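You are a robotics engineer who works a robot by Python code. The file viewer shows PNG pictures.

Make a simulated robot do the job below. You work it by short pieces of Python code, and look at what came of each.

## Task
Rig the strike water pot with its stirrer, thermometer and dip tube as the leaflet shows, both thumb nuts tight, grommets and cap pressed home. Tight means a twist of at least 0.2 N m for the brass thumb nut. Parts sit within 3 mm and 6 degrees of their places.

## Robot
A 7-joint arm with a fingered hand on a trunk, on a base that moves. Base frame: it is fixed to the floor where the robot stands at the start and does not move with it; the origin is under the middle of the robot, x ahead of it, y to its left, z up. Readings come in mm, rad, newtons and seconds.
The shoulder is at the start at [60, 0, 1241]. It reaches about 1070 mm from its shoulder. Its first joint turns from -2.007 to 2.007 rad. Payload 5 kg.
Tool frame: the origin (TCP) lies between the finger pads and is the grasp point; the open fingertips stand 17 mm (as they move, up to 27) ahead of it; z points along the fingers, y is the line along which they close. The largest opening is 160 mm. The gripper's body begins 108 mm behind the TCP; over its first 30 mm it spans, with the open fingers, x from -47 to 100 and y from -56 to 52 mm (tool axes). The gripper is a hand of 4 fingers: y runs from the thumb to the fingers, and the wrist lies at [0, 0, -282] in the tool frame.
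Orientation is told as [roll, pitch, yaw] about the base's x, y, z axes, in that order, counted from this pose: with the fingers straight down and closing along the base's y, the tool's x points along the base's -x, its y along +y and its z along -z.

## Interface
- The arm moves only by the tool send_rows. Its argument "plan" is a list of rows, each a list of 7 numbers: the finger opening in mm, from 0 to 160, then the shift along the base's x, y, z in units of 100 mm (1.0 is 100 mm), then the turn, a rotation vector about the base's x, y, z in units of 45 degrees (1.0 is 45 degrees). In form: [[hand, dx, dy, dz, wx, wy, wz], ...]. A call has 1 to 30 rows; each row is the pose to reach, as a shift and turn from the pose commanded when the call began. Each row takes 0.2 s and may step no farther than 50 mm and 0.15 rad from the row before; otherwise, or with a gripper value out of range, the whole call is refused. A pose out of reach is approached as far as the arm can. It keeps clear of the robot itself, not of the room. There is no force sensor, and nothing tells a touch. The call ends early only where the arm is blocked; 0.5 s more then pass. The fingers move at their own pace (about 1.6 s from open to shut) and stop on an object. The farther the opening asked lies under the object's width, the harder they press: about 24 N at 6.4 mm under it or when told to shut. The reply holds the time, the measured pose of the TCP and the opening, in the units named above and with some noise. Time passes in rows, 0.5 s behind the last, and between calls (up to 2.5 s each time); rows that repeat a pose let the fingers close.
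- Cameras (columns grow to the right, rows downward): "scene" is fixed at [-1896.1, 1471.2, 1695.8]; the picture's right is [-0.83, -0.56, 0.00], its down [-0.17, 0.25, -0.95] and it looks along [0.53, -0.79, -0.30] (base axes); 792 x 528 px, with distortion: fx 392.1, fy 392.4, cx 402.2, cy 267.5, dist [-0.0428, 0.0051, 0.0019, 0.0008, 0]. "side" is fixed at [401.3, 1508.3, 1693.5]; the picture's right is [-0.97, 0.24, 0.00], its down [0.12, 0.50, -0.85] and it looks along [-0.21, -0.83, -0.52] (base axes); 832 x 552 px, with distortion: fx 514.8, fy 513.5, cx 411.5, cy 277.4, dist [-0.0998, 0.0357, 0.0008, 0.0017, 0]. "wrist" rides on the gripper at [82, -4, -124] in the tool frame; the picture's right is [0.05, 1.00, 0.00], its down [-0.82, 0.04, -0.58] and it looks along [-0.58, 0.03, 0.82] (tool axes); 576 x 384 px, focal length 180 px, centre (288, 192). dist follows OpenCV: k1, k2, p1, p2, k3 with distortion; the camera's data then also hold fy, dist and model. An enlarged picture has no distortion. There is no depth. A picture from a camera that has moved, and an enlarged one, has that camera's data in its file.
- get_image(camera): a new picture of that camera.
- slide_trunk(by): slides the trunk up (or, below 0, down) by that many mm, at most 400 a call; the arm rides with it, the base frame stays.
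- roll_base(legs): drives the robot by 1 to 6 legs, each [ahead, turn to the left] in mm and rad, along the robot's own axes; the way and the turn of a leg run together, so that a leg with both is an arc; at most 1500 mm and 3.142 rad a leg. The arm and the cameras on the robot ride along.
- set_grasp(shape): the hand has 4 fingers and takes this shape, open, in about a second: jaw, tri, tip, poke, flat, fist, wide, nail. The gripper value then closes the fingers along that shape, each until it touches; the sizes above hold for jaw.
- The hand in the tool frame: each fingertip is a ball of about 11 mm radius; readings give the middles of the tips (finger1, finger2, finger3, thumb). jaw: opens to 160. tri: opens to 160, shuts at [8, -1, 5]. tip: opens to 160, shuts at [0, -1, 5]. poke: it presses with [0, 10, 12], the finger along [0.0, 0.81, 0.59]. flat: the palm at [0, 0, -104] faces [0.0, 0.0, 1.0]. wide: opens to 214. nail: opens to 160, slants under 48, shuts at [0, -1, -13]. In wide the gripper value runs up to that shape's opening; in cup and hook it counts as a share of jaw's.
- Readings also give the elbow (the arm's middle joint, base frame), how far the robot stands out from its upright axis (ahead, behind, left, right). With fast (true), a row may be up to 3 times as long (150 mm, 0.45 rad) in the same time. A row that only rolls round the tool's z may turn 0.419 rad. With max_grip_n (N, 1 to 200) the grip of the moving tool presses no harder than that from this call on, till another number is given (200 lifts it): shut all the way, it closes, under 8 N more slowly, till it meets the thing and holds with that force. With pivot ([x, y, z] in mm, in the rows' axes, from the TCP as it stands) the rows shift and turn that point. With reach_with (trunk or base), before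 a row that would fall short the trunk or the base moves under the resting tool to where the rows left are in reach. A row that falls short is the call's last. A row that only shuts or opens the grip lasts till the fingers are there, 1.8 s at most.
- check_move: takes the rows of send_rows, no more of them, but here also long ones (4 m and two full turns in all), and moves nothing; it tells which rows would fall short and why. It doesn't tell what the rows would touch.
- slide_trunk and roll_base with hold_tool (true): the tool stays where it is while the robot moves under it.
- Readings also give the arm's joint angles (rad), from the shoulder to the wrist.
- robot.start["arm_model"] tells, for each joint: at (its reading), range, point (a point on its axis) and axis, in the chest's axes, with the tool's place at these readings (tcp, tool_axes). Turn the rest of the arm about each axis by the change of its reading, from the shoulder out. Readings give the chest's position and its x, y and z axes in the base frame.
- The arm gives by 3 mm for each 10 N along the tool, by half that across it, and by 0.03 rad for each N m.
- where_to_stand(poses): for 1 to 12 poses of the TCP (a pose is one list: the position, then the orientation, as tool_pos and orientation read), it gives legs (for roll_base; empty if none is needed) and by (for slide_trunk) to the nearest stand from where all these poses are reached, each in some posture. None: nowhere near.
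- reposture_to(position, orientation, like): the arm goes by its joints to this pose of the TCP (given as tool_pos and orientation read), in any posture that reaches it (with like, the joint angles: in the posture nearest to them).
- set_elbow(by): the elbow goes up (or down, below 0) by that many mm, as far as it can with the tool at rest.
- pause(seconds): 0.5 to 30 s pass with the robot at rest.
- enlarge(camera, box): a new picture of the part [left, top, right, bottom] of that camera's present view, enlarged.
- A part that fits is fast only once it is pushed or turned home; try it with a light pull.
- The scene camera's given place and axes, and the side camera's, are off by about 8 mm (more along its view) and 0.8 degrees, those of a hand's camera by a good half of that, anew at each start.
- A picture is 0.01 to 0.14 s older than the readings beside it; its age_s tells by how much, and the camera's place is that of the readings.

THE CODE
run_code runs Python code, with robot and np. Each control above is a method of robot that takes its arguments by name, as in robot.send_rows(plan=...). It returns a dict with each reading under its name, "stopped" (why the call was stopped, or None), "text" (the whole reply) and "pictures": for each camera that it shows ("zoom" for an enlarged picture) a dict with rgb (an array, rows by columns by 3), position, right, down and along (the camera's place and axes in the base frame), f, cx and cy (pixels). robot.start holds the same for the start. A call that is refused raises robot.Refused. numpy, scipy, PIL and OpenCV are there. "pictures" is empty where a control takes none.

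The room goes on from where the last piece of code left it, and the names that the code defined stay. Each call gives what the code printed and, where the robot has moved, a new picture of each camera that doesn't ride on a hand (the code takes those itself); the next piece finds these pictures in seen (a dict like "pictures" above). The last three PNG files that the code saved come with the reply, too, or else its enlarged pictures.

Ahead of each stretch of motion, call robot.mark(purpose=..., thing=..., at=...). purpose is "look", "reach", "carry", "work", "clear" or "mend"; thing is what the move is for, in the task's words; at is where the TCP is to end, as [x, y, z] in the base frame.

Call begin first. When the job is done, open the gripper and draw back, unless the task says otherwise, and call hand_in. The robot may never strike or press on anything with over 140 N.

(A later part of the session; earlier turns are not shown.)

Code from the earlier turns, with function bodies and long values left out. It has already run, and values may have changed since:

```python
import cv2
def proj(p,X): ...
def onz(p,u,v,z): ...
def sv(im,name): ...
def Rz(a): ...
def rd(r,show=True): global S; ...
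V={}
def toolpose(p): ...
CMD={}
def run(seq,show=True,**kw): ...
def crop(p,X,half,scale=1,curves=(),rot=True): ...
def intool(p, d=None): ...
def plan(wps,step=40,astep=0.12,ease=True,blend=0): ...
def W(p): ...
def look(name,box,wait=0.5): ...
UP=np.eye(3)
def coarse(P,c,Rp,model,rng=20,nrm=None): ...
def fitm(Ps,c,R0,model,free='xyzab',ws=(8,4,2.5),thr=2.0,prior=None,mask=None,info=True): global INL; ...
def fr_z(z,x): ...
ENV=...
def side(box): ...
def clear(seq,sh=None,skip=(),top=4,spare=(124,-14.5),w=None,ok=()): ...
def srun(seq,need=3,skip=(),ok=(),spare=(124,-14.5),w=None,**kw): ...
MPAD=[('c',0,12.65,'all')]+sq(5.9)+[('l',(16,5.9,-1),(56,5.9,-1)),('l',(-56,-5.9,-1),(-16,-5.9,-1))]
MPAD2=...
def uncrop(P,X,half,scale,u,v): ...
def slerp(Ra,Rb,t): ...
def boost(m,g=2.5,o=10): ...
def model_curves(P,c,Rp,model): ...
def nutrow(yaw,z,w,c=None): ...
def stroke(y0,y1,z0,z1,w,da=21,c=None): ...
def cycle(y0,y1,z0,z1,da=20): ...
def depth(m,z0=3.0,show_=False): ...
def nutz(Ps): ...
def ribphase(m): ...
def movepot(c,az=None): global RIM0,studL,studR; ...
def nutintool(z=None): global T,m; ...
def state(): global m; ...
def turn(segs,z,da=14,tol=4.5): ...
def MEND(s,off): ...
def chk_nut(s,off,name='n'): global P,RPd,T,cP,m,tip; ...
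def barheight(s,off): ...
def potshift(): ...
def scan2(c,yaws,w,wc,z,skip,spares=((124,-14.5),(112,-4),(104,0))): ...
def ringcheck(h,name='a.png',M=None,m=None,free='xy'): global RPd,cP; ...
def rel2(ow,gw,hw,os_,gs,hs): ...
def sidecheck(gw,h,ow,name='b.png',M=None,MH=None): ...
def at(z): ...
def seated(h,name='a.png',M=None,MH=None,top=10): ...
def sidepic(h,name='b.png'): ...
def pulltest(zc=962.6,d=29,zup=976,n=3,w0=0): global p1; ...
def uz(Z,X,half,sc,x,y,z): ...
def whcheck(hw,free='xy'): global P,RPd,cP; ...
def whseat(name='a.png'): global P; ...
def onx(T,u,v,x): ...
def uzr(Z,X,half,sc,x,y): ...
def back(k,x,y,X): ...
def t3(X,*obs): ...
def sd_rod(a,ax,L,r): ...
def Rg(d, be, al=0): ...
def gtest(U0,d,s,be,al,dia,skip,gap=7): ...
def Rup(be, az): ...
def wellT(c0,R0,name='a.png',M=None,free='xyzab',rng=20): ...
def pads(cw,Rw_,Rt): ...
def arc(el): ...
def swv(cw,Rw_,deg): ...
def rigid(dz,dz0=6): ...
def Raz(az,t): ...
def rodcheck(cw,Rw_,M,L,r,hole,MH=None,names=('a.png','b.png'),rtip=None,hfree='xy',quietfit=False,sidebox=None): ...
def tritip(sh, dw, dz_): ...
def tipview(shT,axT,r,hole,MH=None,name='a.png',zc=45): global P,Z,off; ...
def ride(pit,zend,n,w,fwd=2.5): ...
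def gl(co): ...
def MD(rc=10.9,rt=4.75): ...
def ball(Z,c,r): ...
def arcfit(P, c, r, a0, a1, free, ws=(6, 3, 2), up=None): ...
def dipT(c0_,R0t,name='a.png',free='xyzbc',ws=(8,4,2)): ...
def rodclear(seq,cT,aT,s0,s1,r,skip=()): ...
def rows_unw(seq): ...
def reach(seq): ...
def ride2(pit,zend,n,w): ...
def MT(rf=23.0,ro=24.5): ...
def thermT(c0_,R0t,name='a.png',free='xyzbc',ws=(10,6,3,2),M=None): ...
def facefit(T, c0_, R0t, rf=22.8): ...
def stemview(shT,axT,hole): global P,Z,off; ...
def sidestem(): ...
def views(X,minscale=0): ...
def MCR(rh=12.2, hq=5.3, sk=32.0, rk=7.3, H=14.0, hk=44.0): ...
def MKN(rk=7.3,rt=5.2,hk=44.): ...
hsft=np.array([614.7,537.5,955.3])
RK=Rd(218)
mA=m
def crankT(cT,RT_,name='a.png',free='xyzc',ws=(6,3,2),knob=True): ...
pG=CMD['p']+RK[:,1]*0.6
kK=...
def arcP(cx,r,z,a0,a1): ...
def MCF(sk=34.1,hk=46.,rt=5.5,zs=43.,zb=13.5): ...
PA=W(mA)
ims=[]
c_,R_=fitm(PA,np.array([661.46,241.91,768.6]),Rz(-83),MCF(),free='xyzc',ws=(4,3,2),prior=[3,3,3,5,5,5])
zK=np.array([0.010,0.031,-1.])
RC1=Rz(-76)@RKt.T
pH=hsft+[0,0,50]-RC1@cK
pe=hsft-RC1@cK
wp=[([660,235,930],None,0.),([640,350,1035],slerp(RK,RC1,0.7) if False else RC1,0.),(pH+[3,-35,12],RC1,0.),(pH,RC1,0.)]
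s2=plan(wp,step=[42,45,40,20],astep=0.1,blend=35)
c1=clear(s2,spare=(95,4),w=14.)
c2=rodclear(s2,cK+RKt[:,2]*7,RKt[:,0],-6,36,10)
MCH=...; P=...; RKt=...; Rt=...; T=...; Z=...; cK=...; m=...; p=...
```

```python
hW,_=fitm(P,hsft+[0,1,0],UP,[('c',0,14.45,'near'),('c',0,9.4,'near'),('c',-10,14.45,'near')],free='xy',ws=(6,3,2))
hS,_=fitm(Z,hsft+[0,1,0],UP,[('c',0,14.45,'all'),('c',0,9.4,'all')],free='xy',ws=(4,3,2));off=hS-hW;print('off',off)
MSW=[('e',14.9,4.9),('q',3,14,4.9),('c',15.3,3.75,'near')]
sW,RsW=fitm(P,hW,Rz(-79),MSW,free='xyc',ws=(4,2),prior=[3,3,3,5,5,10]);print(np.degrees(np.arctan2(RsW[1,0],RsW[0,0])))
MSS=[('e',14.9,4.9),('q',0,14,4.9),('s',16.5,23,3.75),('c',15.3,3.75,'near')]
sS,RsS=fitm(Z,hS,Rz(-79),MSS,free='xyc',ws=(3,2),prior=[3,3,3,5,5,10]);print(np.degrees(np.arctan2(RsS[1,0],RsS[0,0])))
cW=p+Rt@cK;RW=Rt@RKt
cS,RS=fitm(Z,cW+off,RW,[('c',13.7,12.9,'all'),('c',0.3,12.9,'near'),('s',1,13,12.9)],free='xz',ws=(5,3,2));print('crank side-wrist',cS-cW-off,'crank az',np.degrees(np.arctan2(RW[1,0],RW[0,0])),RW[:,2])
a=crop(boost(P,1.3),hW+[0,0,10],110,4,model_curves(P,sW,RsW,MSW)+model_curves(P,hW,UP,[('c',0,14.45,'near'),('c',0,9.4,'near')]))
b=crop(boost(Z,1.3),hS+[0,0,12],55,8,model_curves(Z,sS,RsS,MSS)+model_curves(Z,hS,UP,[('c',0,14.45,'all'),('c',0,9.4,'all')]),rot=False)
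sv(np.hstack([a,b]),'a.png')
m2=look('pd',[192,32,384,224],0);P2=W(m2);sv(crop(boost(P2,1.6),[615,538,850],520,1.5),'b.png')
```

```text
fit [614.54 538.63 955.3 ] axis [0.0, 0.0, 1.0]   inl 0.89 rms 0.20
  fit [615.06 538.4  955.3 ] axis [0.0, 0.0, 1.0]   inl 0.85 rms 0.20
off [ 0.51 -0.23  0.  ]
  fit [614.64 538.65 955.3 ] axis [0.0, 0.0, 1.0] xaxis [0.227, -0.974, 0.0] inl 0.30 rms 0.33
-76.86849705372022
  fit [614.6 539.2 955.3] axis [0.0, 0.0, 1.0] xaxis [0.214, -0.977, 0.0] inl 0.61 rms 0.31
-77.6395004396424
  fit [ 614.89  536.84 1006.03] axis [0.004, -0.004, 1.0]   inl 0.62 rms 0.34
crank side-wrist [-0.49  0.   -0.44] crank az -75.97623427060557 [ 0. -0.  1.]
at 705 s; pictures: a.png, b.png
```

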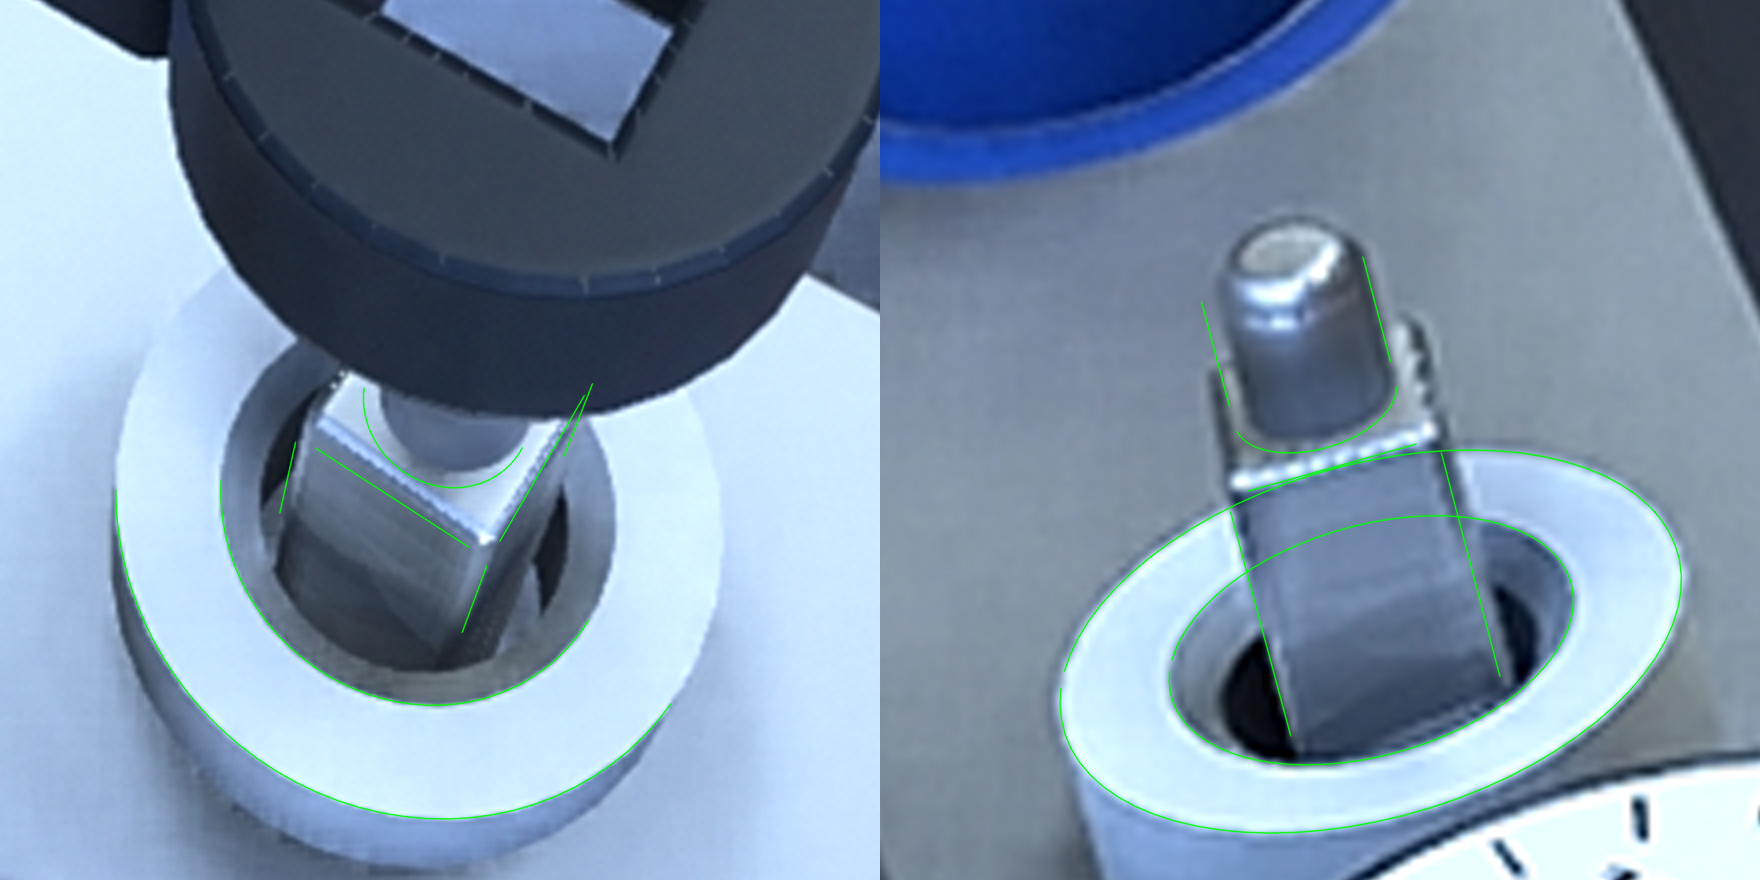

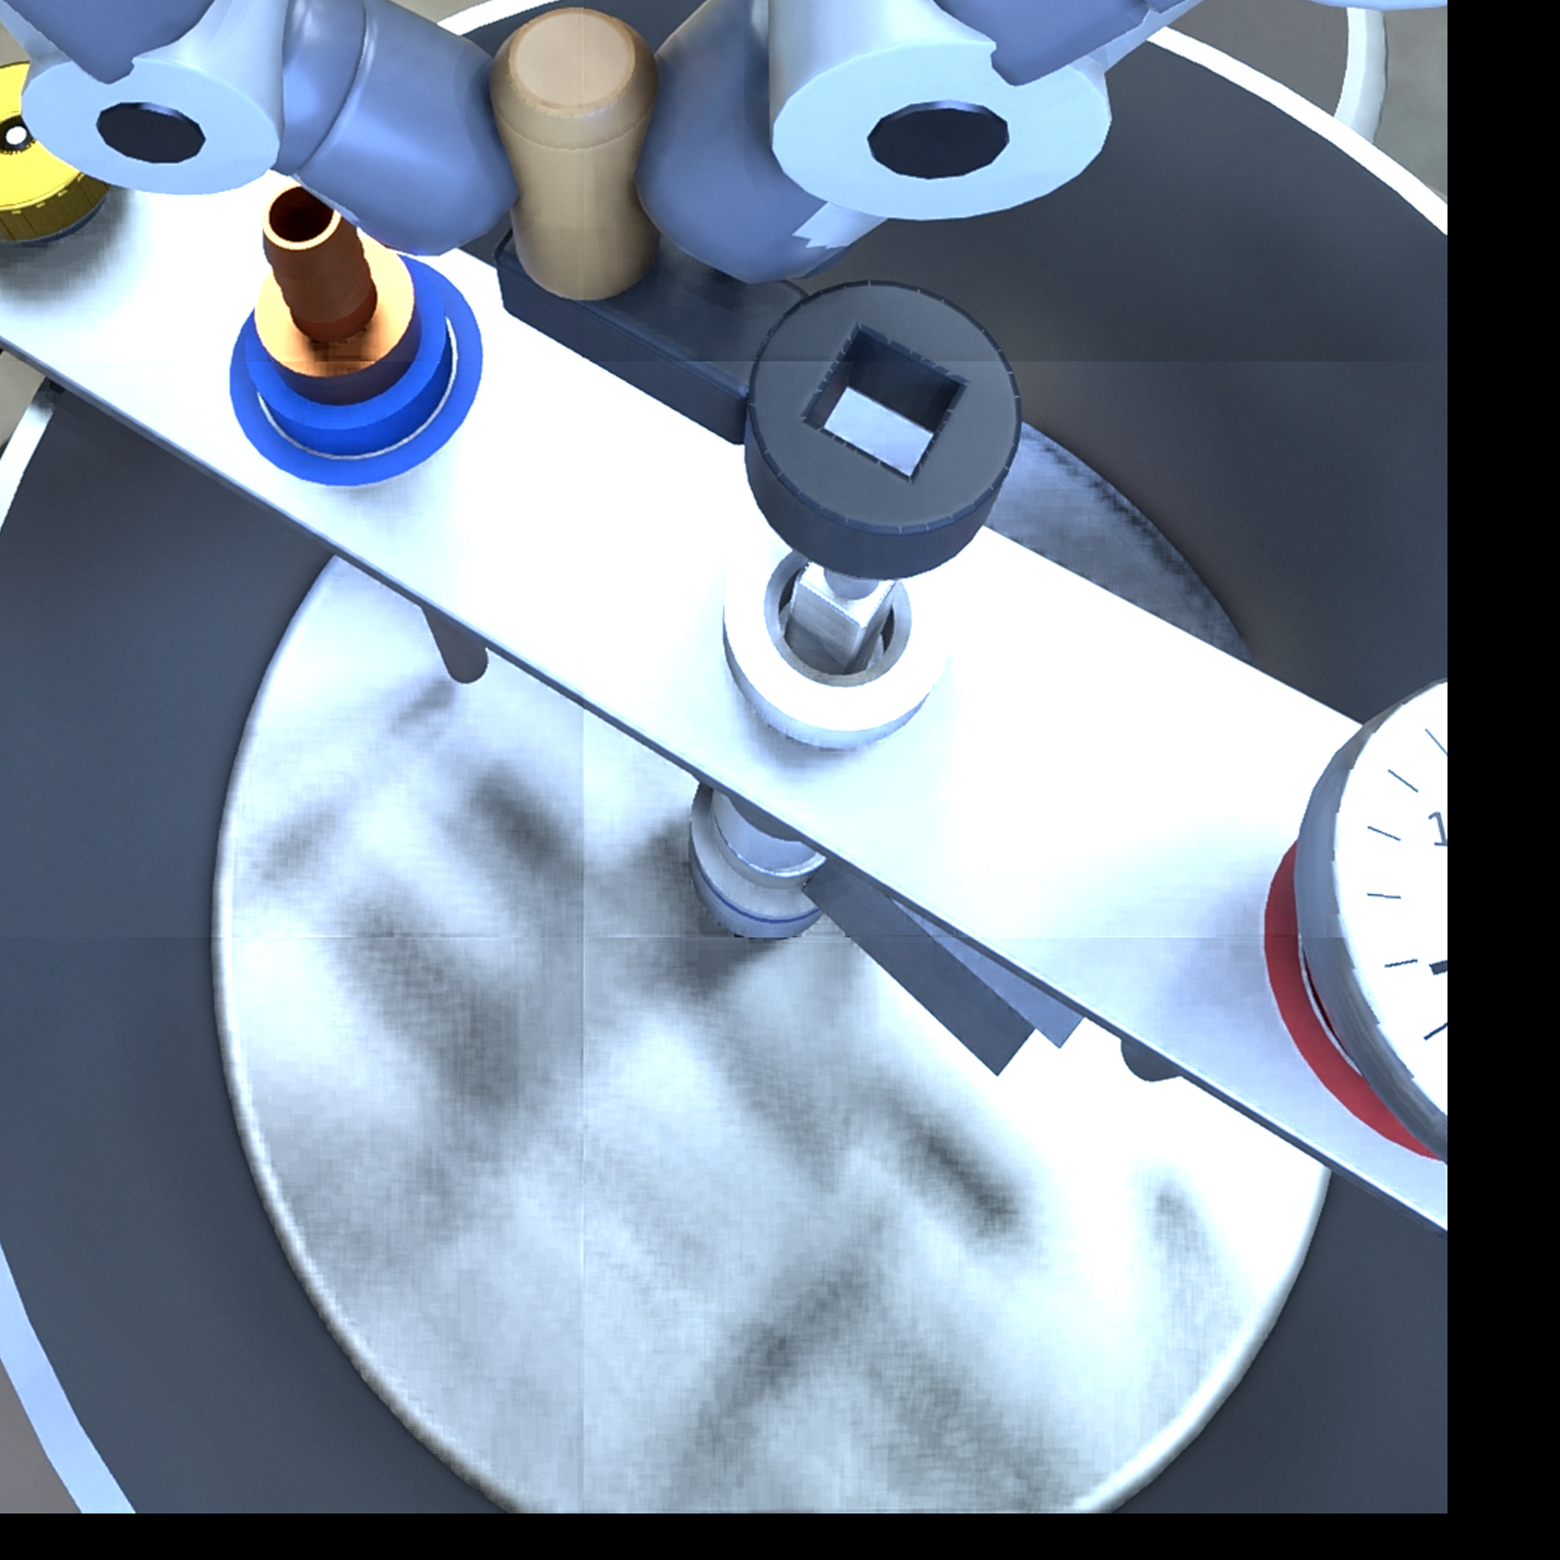

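```python
Zs=dict(Z);Zs['position']=Z['position']-off
MSB=[('e',15.0,4.75),('q',3,14,4.75),('c',15.3,3.5,'near'),('s',16.5,23,3.5)]
sW,RsW=fitm([P,Zs],hW+[-0.4,0.3,1],Rz(-78),MSB,free='xyzc',ws=(3,2),prior=[3,3,3,5,5,10]);print(sW-hW,np.degrees(np.arctan2(RsW[1,0],RsW[0,0])))
a=crop(boost(P,1.1),hW+[0,0,10],73.4,6,model_curves(P,sW,RsW,MSB))
b=crop(boost(Z,1.1),hS+[0,0,12],55,8,model_curves(Zs,sW,RsW,MSB) and [C+off for C in model_curves(Zs,sW,RsW,MSB)],rot=False)
sv(np.hstack([a[:880],b[:880]]),'a.png')
def azim(Pc,cen,half,k,pts,z):
    X=[onz(Pc,*uncrop(Pc,cen,half,k,*q),z) for q in pts];d=X[1]-X[0];return np.degrees(np.arctan2(d[1],d[0])).round(1)
try:
    print(azim(P2,[615,538,850],520,1.5,[(803,888),(997,1075)],820),azim(P2,[615,538,850],520,1.5,[(892,897),(1060,1047)],820),azim(P2,[615,538,850],520,1.5,[(0,348),(1447,1232)],945))
except Exception as e: print(e)
```

```text
  fit [614.21 538.68 955.87] axis [0.0, 0.0, 1.0] xaxis [0.208, -0.978, 0.0] inl 0.39 rms 0.31
[-0.33  0.05  0.57] -77.96850923130091
94.5 96.1 107.1
at 705 s; pictures: a.png
```

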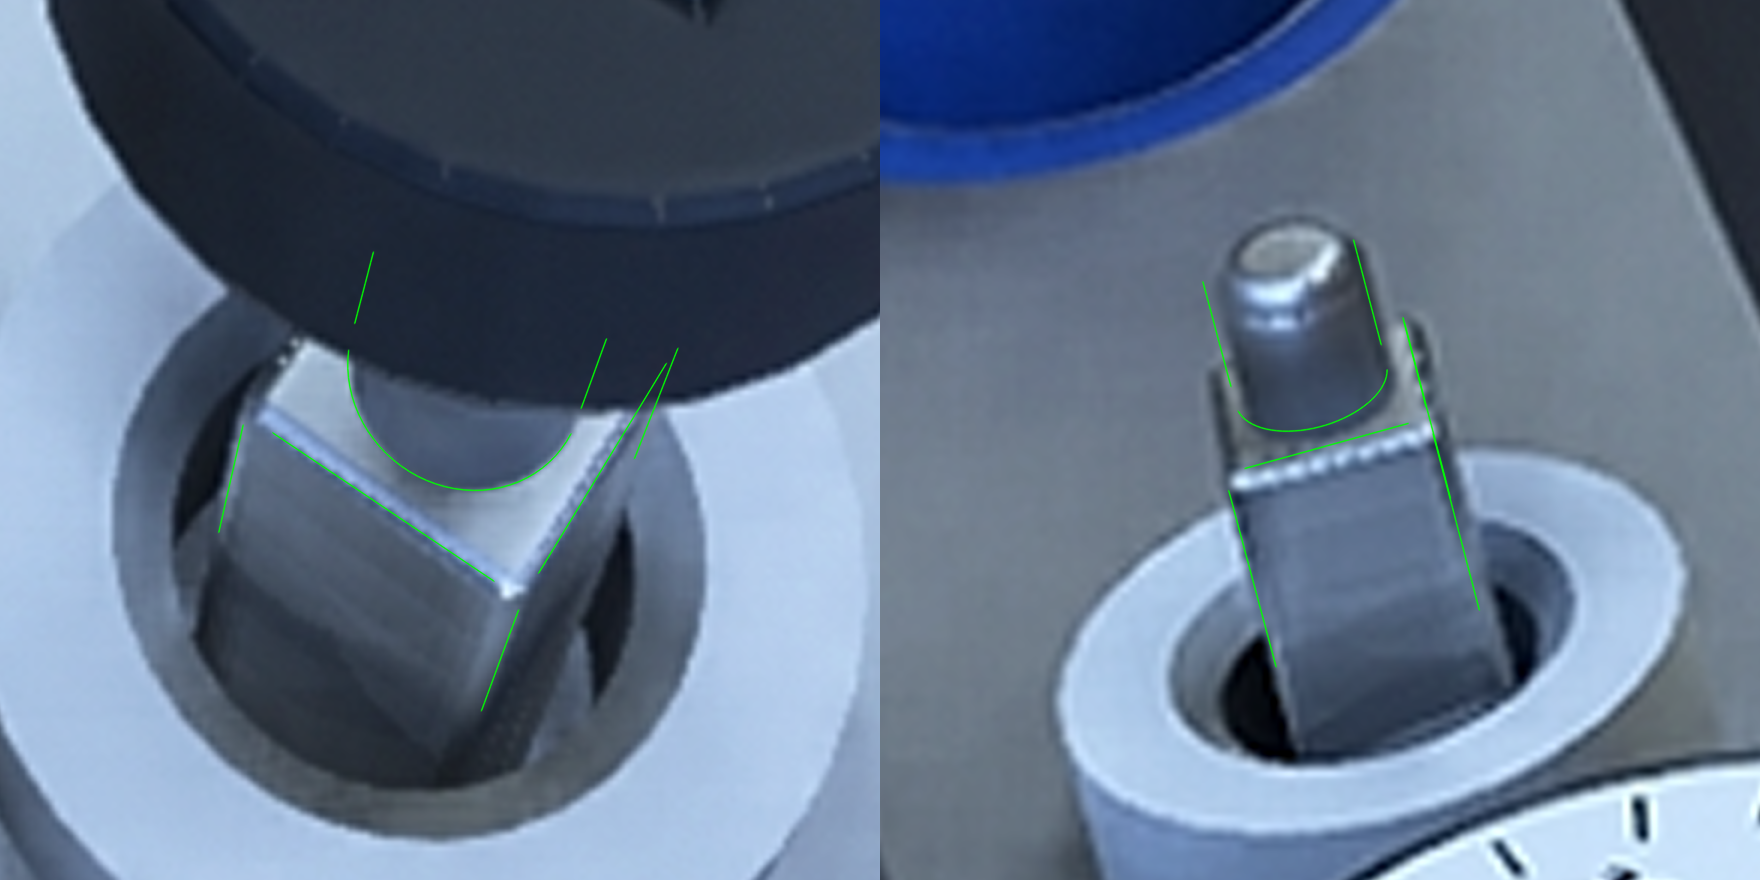

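```python
cpt=np.array([612,570,830.]);a=crop(boost(P2,1.3),cpt,130,6);sv(a,'a.png')
print(views([614,575,830]))
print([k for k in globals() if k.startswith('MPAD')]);print(MPAD);print(MPAD2)
```

```text
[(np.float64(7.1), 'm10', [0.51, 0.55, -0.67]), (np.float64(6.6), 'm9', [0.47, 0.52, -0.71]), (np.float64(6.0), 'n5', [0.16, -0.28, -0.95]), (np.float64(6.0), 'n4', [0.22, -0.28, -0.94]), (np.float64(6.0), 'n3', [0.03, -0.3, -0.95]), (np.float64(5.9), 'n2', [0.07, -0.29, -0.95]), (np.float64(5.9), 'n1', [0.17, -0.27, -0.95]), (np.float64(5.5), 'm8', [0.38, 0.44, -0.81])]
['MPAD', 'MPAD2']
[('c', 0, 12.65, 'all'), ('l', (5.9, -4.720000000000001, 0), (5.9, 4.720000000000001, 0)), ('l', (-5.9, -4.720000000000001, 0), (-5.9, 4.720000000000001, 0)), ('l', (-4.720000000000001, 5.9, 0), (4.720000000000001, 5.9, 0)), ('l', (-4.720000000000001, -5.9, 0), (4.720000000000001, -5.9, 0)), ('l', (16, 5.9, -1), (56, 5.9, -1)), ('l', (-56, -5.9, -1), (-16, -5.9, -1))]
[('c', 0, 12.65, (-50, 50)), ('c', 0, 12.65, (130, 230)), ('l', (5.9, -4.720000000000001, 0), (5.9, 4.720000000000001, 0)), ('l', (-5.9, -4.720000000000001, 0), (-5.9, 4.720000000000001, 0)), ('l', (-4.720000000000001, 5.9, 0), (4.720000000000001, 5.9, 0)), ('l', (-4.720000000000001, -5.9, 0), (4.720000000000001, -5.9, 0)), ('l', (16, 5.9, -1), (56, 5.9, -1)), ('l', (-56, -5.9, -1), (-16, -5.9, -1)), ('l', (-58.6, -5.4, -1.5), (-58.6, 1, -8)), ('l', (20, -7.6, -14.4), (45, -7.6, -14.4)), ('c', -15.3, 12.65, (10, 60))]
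at 705 s; pictures: a.png
```

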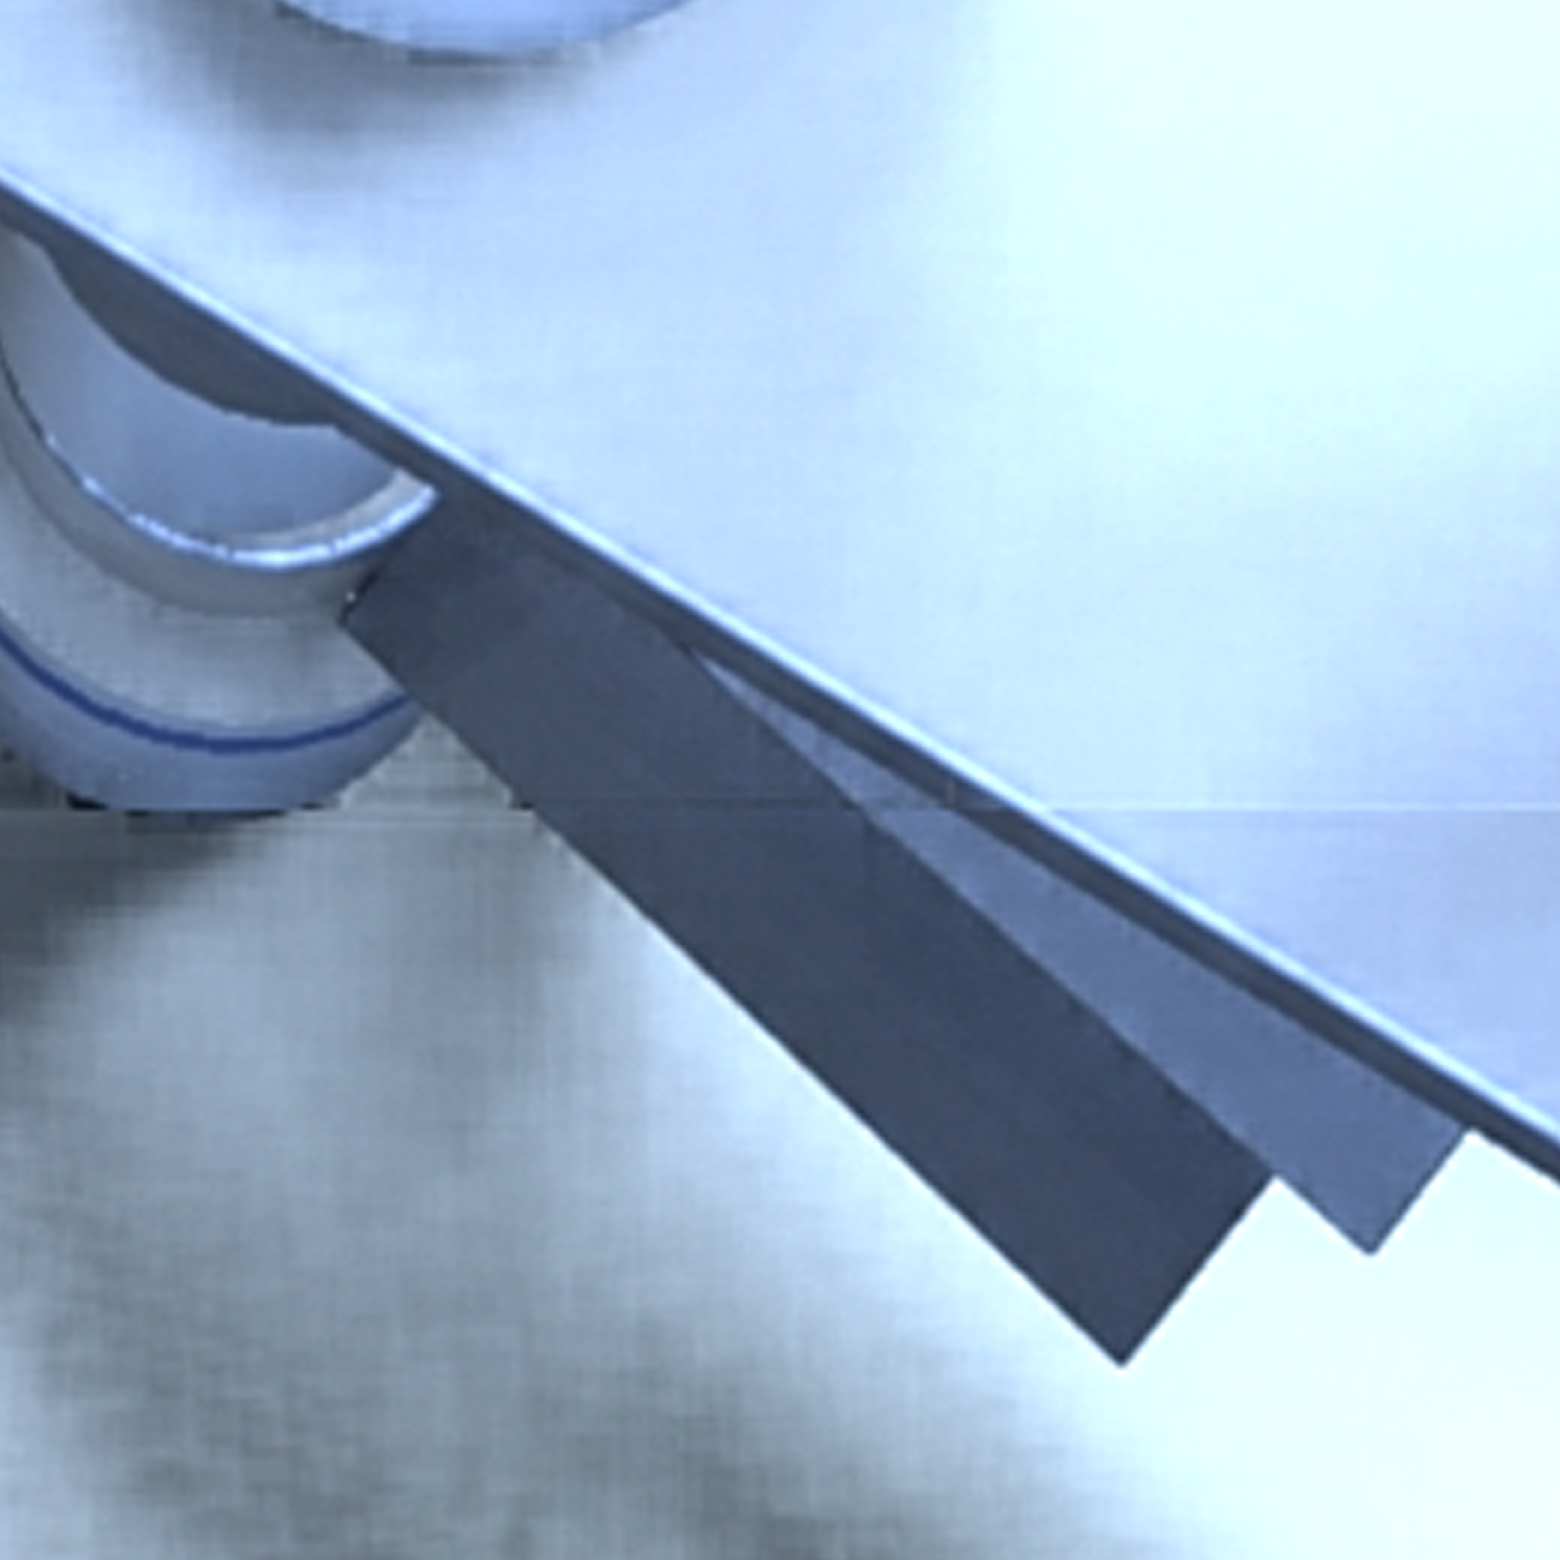

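```python
print(azim(P2,cpt,130,6,[(342,620),(1122,1366)],820),azim(P2,cpt,130,6,[(690,650),(1370,1254)],840),azim(P2,cpt,130,6,[(0,182),(1560,1138)],945))
ims=[]
for k in ('p4','p8','s4','r12'):
    P_=W(V[k]);cpp=np.array([617,540,850.]);sc=P_['f']/np.linalg.norm(cpp-P_['position'])
    try: ims.append(cv2.resize(crop(boost(P_,1.3),cpp,sc*90,450/(sc*90)),(900,900)))
    except Exception as e: print(k,e);ims.append(np.zeros((900,900,3),np.uint8))
sv(np.vstack([np.hstack(ims[:2]),np.hstack(ims[2:])]),'a.png')
print([(k,np.round(toolpose(V[k])[0]).tolist()) for k in ['p1','p2','g1','g2','p3','p4','p5','p6','p7','p8','s1','s2','s3','s4','r11','r12','b1','b5','b6','b7']])
```

```text
94.8 96.3 107.0
[('p1', [465.0, -56.0, 821.0]), ('p2', [465.0, -56.0, 821.0]), ('g1', [462.0, -57.0, 786.0]), ('g2', [562.0, -131.0, 795.0]), ('p3', [609.0, 549.0, 1041.0]), ('p4', [608.0, 549.0, 998.0]), ('p5', [609.0, 546.0, 989.0]), ('p6', [608.0, 548.0, 982.0]), ('p7', [607.0, 548.0, 939.0]), ('p8', [611.0, 547.0, 1013.0]), ('s1', [604.0, 550.0, 1052.0]), ('s2', [607.0, 548.0, 1007.0]), ('s3', [608.0, 548.0, 994.0]), ('s4', [606.0, 548.0, 1013.0]), ('r11', [650.0, 410.0, 963.0]), ('r12', [649.0, 412.0, 933.0]), ('b1', [589.0, 145.0, 806.0]), ('b5', [608.0, 537.0, 969.0]), ('b6', [610.0, 537.0, 958.0]), ('b7', [612.0, 535.0, 948.0])]
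at 705 s; pictures: a.png
```

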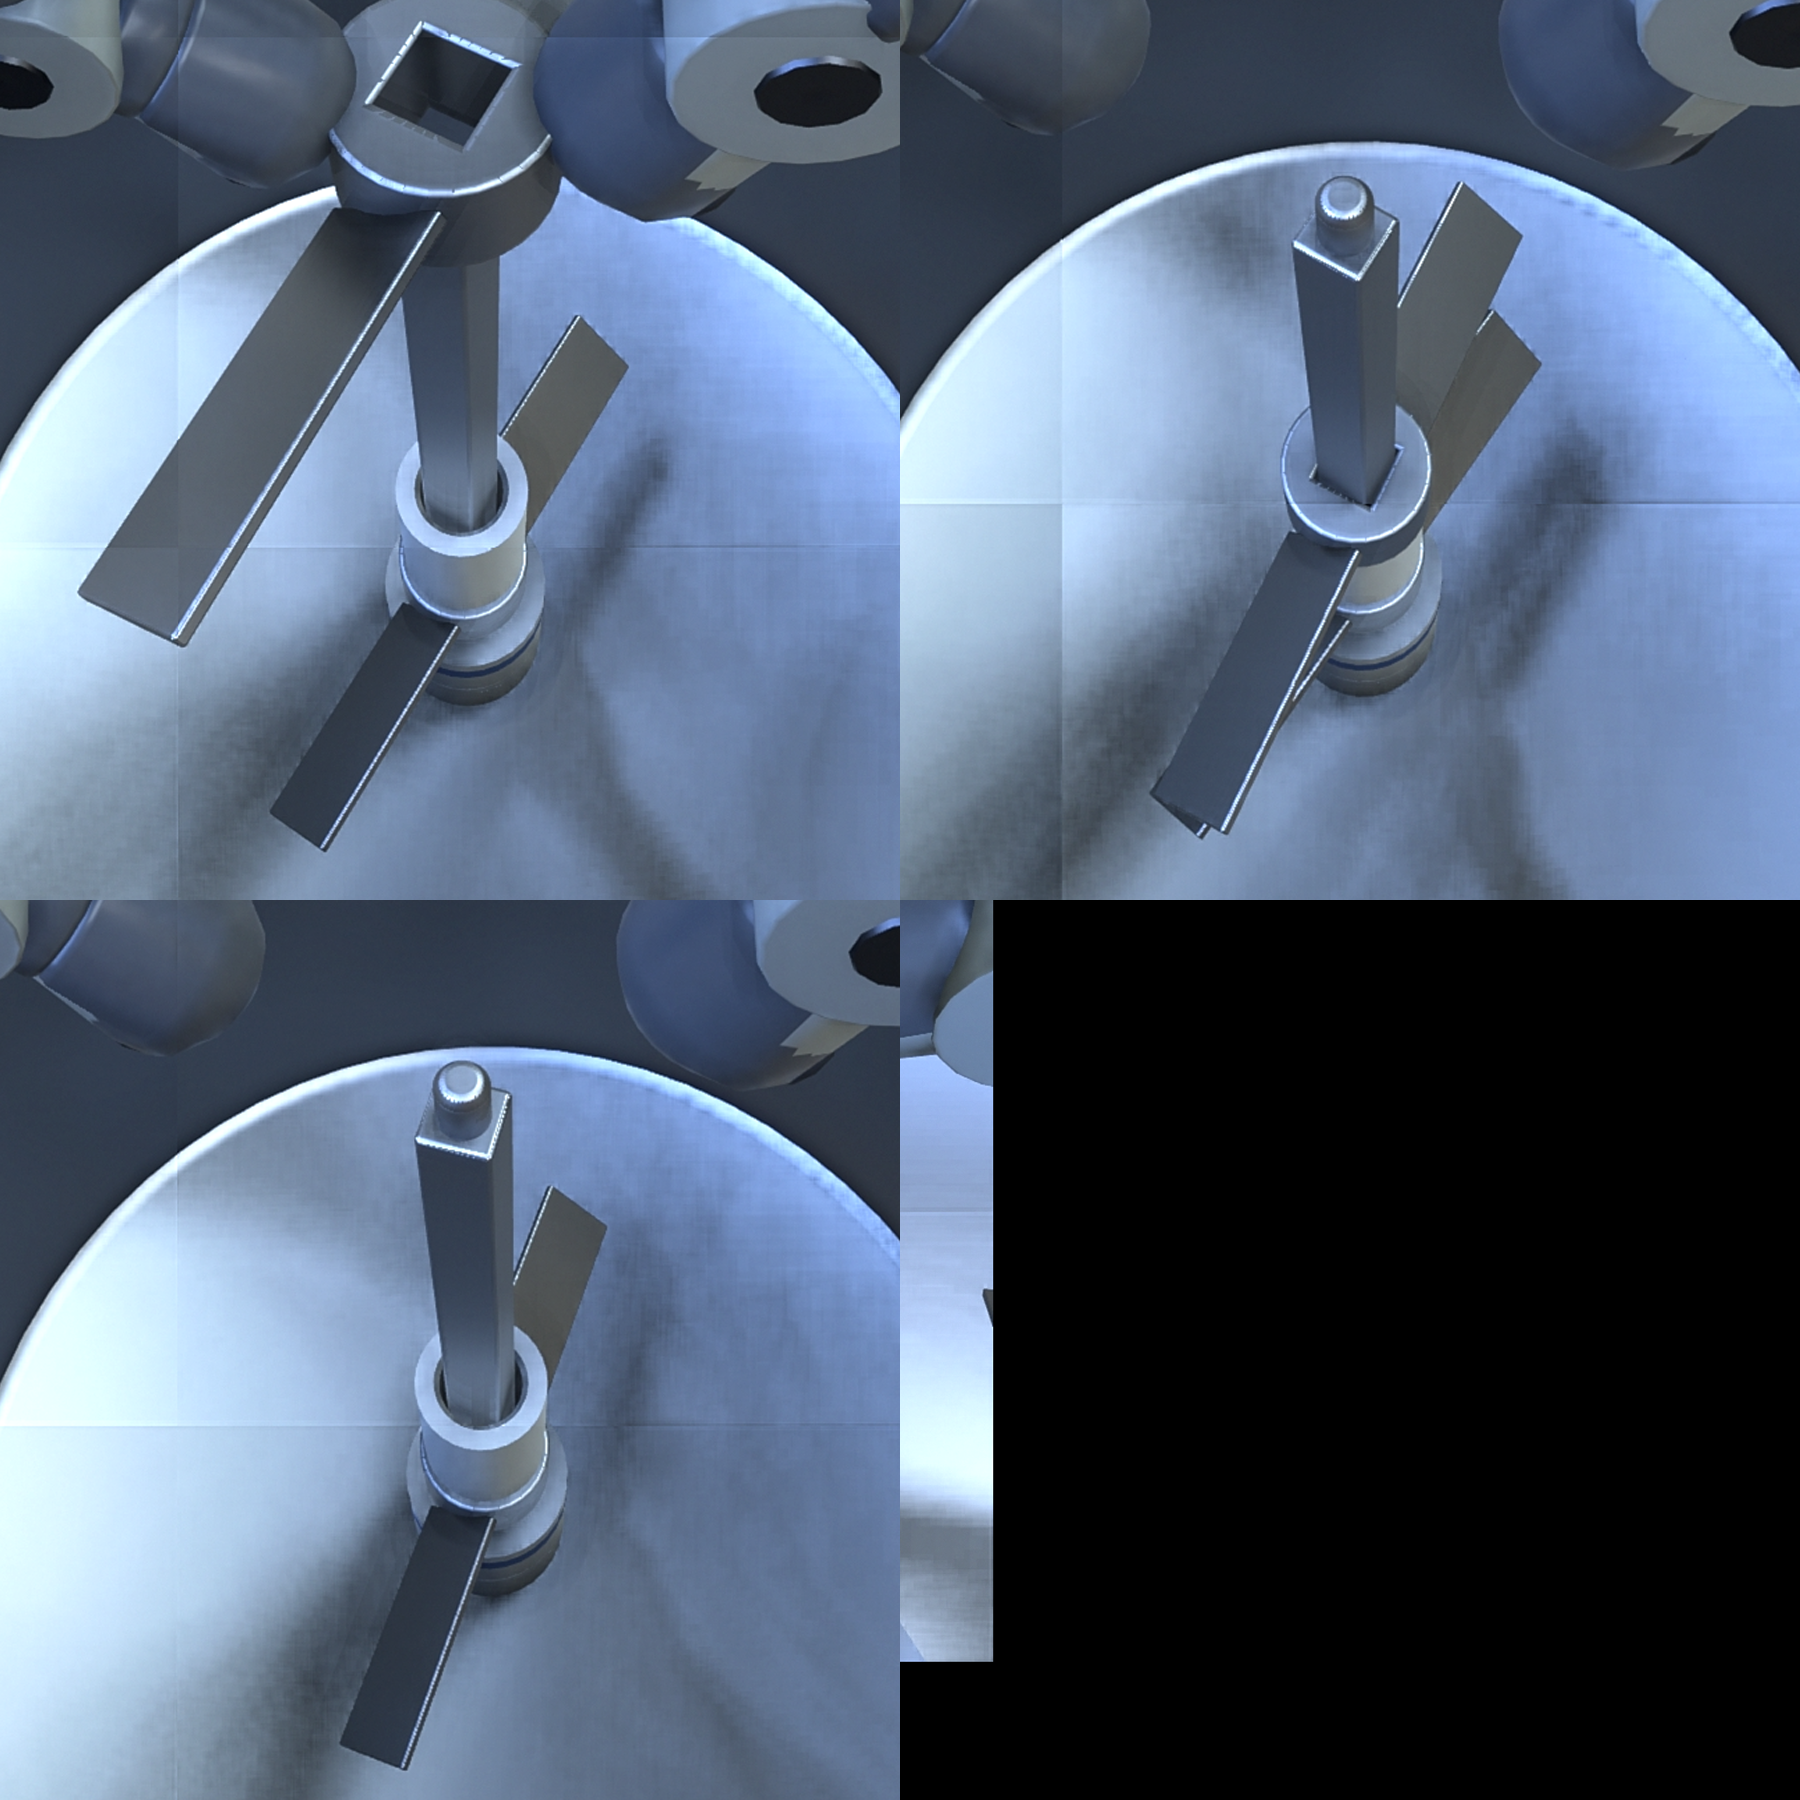

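```python
cen=hW+[0,0,10]
print('now wrist',azim(P,cen,73.4,6,[(264,410),(511,589)],971),azim(P,cen,73.4,6,[(516,585),(622,422)],971))
def uzs(Zc,X,half,scale,u,v,z):
    cu,cv=proj(Zc,X);l=int(cu-half);t=int(cv-half);return onz(Zc,l+(u+.5)/scale-.5,t+(v+.5)/scale-.5,z)
A_=uzs(Z,hS+[0,0,12],55,8,1240-880,482,971);B_=uzs(Z,hS+[0,0,12],55,8,1426-880,433,971);d=B_-A_;print('now side',np.degrees(np.arctan2(d[1],d[0])).round(1),np.linalg.norm(d))
P_=W(V['p8']);cpp=np.array([617,540,850.]);sc=P_['f']/np.linalg.norm(cpp-P_['position']);hf=sc*90;k_=450/hf
f_=lambda pts,z:azim(P_,cpp,hf,k_,[(x-900,y) for x,y in pts],z)
print('p8 shaft',f_([(1294,245),(1358,277)],971),f_([(1358,277),(1396,220)],971),'upper',f_([(1355,553),(1225,831)],860),f_([(1461,184),(1400,306)],860),'lower',f_([(1347,622),(1202,836)],820),f_([(1540,363),(1428,525)],815))
P_=W(V['s4']);sc=P_['f']/np.linalg.norm(cpp-P_['position']);hf=sc*90;k_=450/hf
f_=lambda pts,z:azim(P_,cpp,hf,k_,[(x,y-900) for x,y in pts],z)
print('s4 shaft',f_([(416,1139),(490,1156)],971),f_([(490,1156),(509,1097)],971),'lower',f_([(492,1520),(405,1767)],820),f_([(551,1188),(514,1282)],820))
sv(crop(boost(P,0.9),sW+[0,0,15],45,16),'a.png')
```

```text
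now wrist 99.8 -169.5
now side -169.2 8.612054833890541
p8 shaft -160.5 -74.1 upper 111.9 111.7 lower 102.2 101.4
s4 shaft -162.4 -74.7 lower 101.4 100.5
at 705 s; pictures: a.png
```

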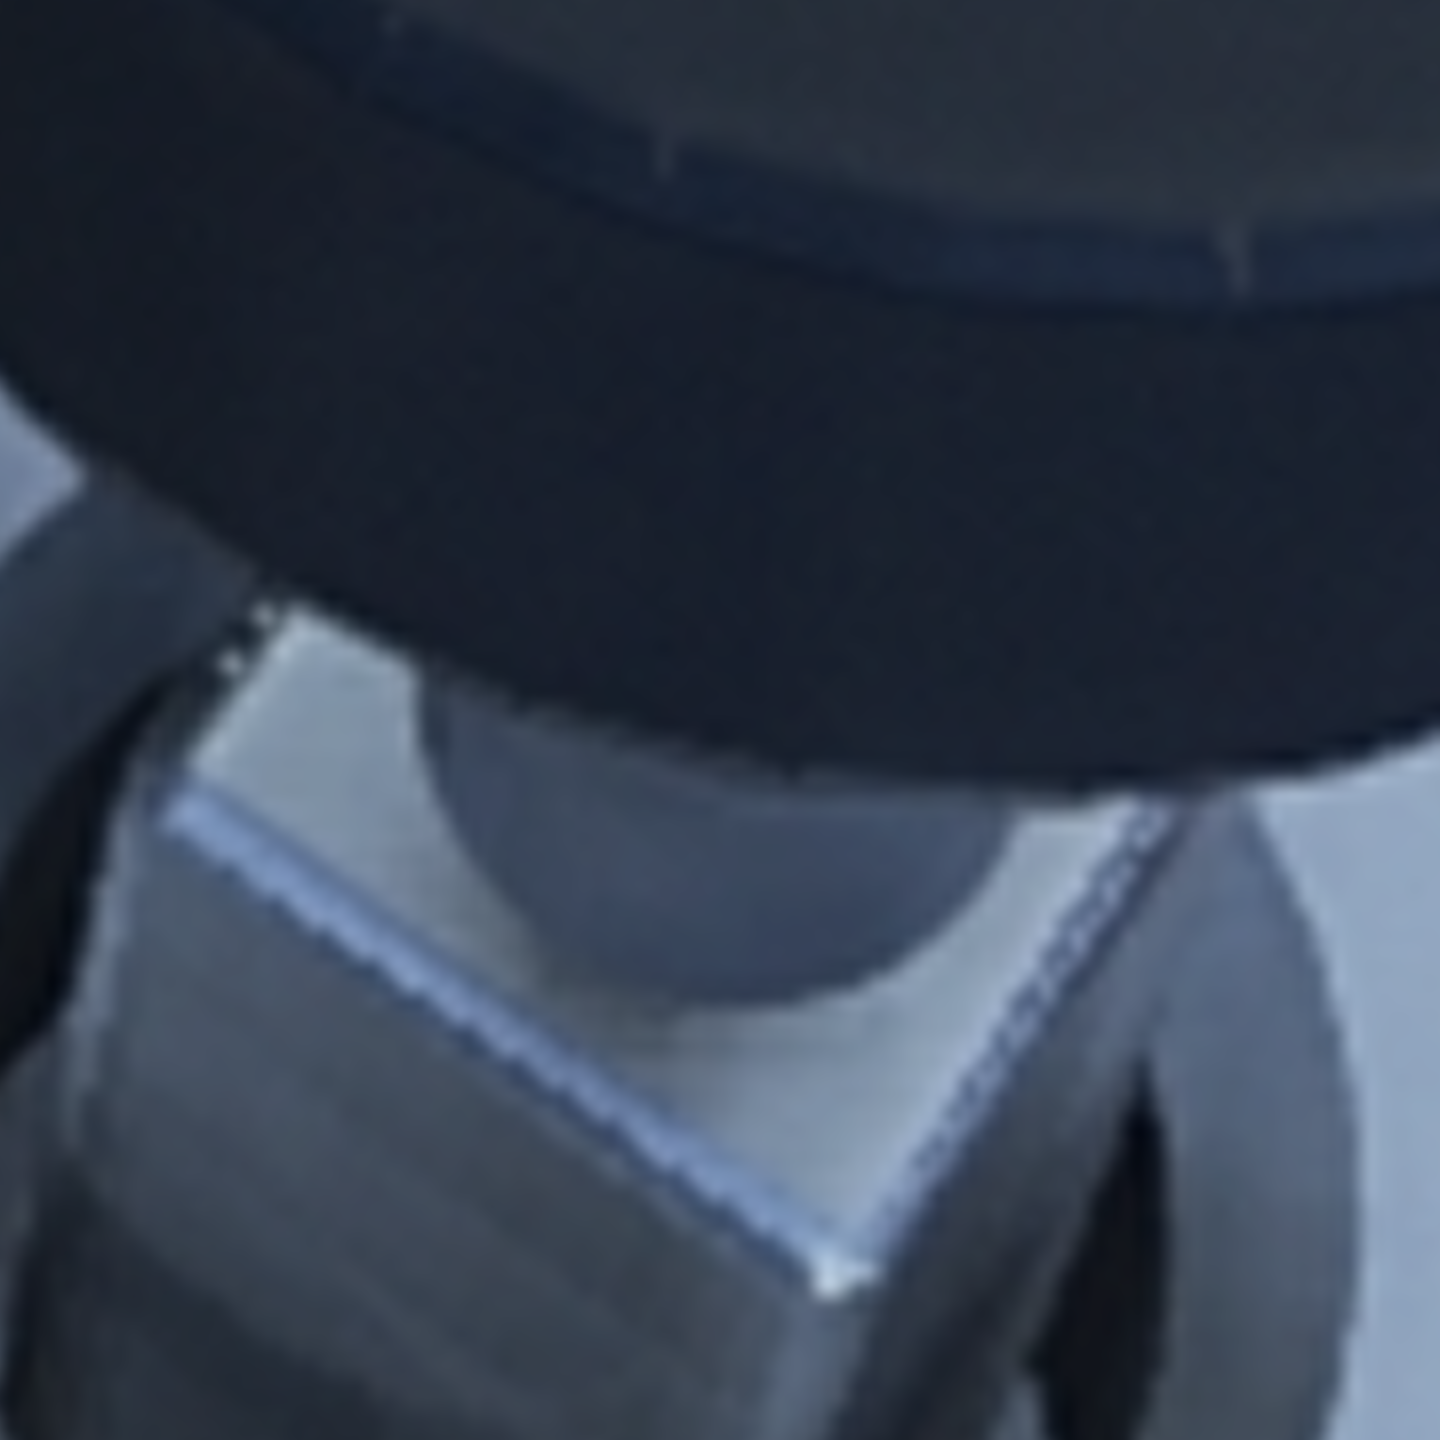

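```python
sOff=np.array([-0.38,0.15,0])   # shaft axis from the ring's middle
def crankmove(d,daz,cT=None):
    # command for the hub shifted by d and the crank turned by daz about it
    R1=Rz(daz)@CMD['R'];hub=CMD['p']+CMD['R']@cK;return hub+d-R1@cK,R1
def crankview(names=('a.png','b.png'),free='xyzc'):
    global cK,RKt,P,Z
    m=look('k',[192,96,336,288],0);P=W(m);T=intool(m);p,Rt=toolpose(m)
    cK,RKt=fitm(T,cK,RKt,MCH,free=free,ws=(4,3,2),prior=[3,3,3,5,5,5]);cW=p+Rt@cK;RW=Rt@RKt
    MRg=[('c',0,14.45,'near'),('c',-10,14.45,'near')]
    hW,_=fitm(P,coarse(P,np.array([614.5,538.6,955.3]),UP,MRg,14),UP,MRg,free='xy',ws=(4,3,2))
    u,v=proj(side([0,0,832,552]),hsft+[0,0,30]);Z=side([u-69,v-46,u+70,v+46])
    MRs=[('c',0,14.45,'near'),('s',-9,-1,14.45)]
    hS,_=fitm(Z,np.array([615.06,538.4,955.3]),UP,MRs,free='xy',ws=(4,3,2));off=hS-hW
    MHs=[('c',13.7,12.9,'all'),('c',0.3,12.9,'near'),('s',1,13,12.9)]
    cS,_=fitm(Z,cW+off,RW,MHs,free='xz',ws=(5,3,2))
    print('  hub-shaft wrist',(cW-hW-sOff).round(2),'side',(cS-hS-sOff).round(2),'az',np.degrees(np.arctan2(RW[1,0],RW[0,0])).round(1),'axis',RW[:,2].round(3).tolist())
    a=crop(boost(P,1.3),hW+[0,0,22],146.7,3,model_curves(P,cW,RW,MCH)+model_curves(P,hW,UP,MRg))
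    b=crop(boost(Z,1.4),hS+[0,0,20],73.4,6,model_curves(Z,cS,RW,MHs)+model_curves(Z,hS,UP,MRs),rot=False)
    n=min(len(a),len(b));sv(np.hstack([a[:n],b[:n]]),names[0]);return cW-hW-sOff,cS-hS-sOff,np.degrees(np.arctan2(RW[1,0],RW[0,0]))
d=hW+sOff+[0,0,29]-cW+[0.2,0,0.3];print(d)
p1_,R1_=crankmove(d,-3.7)
srun(plan([(p1_,R1_,0.)],step=7),need=3,spare=(95,4),w=14.)
e1,e2,azc=crankview()
```

```text
[ -0.5    1.71 -21.87]
  clear: f2-barbS 22.5@4, th-shaft 25.7@4, f3-barbS 43.8@4, f2-shaft 45.9@4
t 706.4 pos [621.6, 505.7, 1019.5] ori [0.028, 0.01, -2.414] w 9.1 q [-0.522, 0.578, -0.386, 1.508, -0.147, 1.276, 0.864]  
 cam-tool [ 621.26  504.32 1018.68] err [ 0.6  -0.89 -0.83] rot err mrad [2.56 2.74 1.  ]
  fit [ 17.26 -30.93  35.49] axis [0.01, 0.031, -0.999] xaxis [-0.515, 0.857, 0.021] inl 0.60 rms 0.35
  fit [614.59 539.1  955.3 ] axis [0.0, 0.0, 1.0]   inl 0.75 rms 0.21
  fit [615.06 538.49 955.3 ] axis [0.0, 0.0, 1.0]   inl 0.78 rms 0.18
  fit [614.74 537.8  982.83] axis [0.003, -0.002, 1.0]   inl 0.62 rms 0.25
  hub-shaft wrist [ 0.31 -0.84 27.22] side [ 0.06 -0.84 27.53] az -79.4 axis [0.003, -0.002, 1.0]
at 706 s; pictures: scene, side, a.png
```

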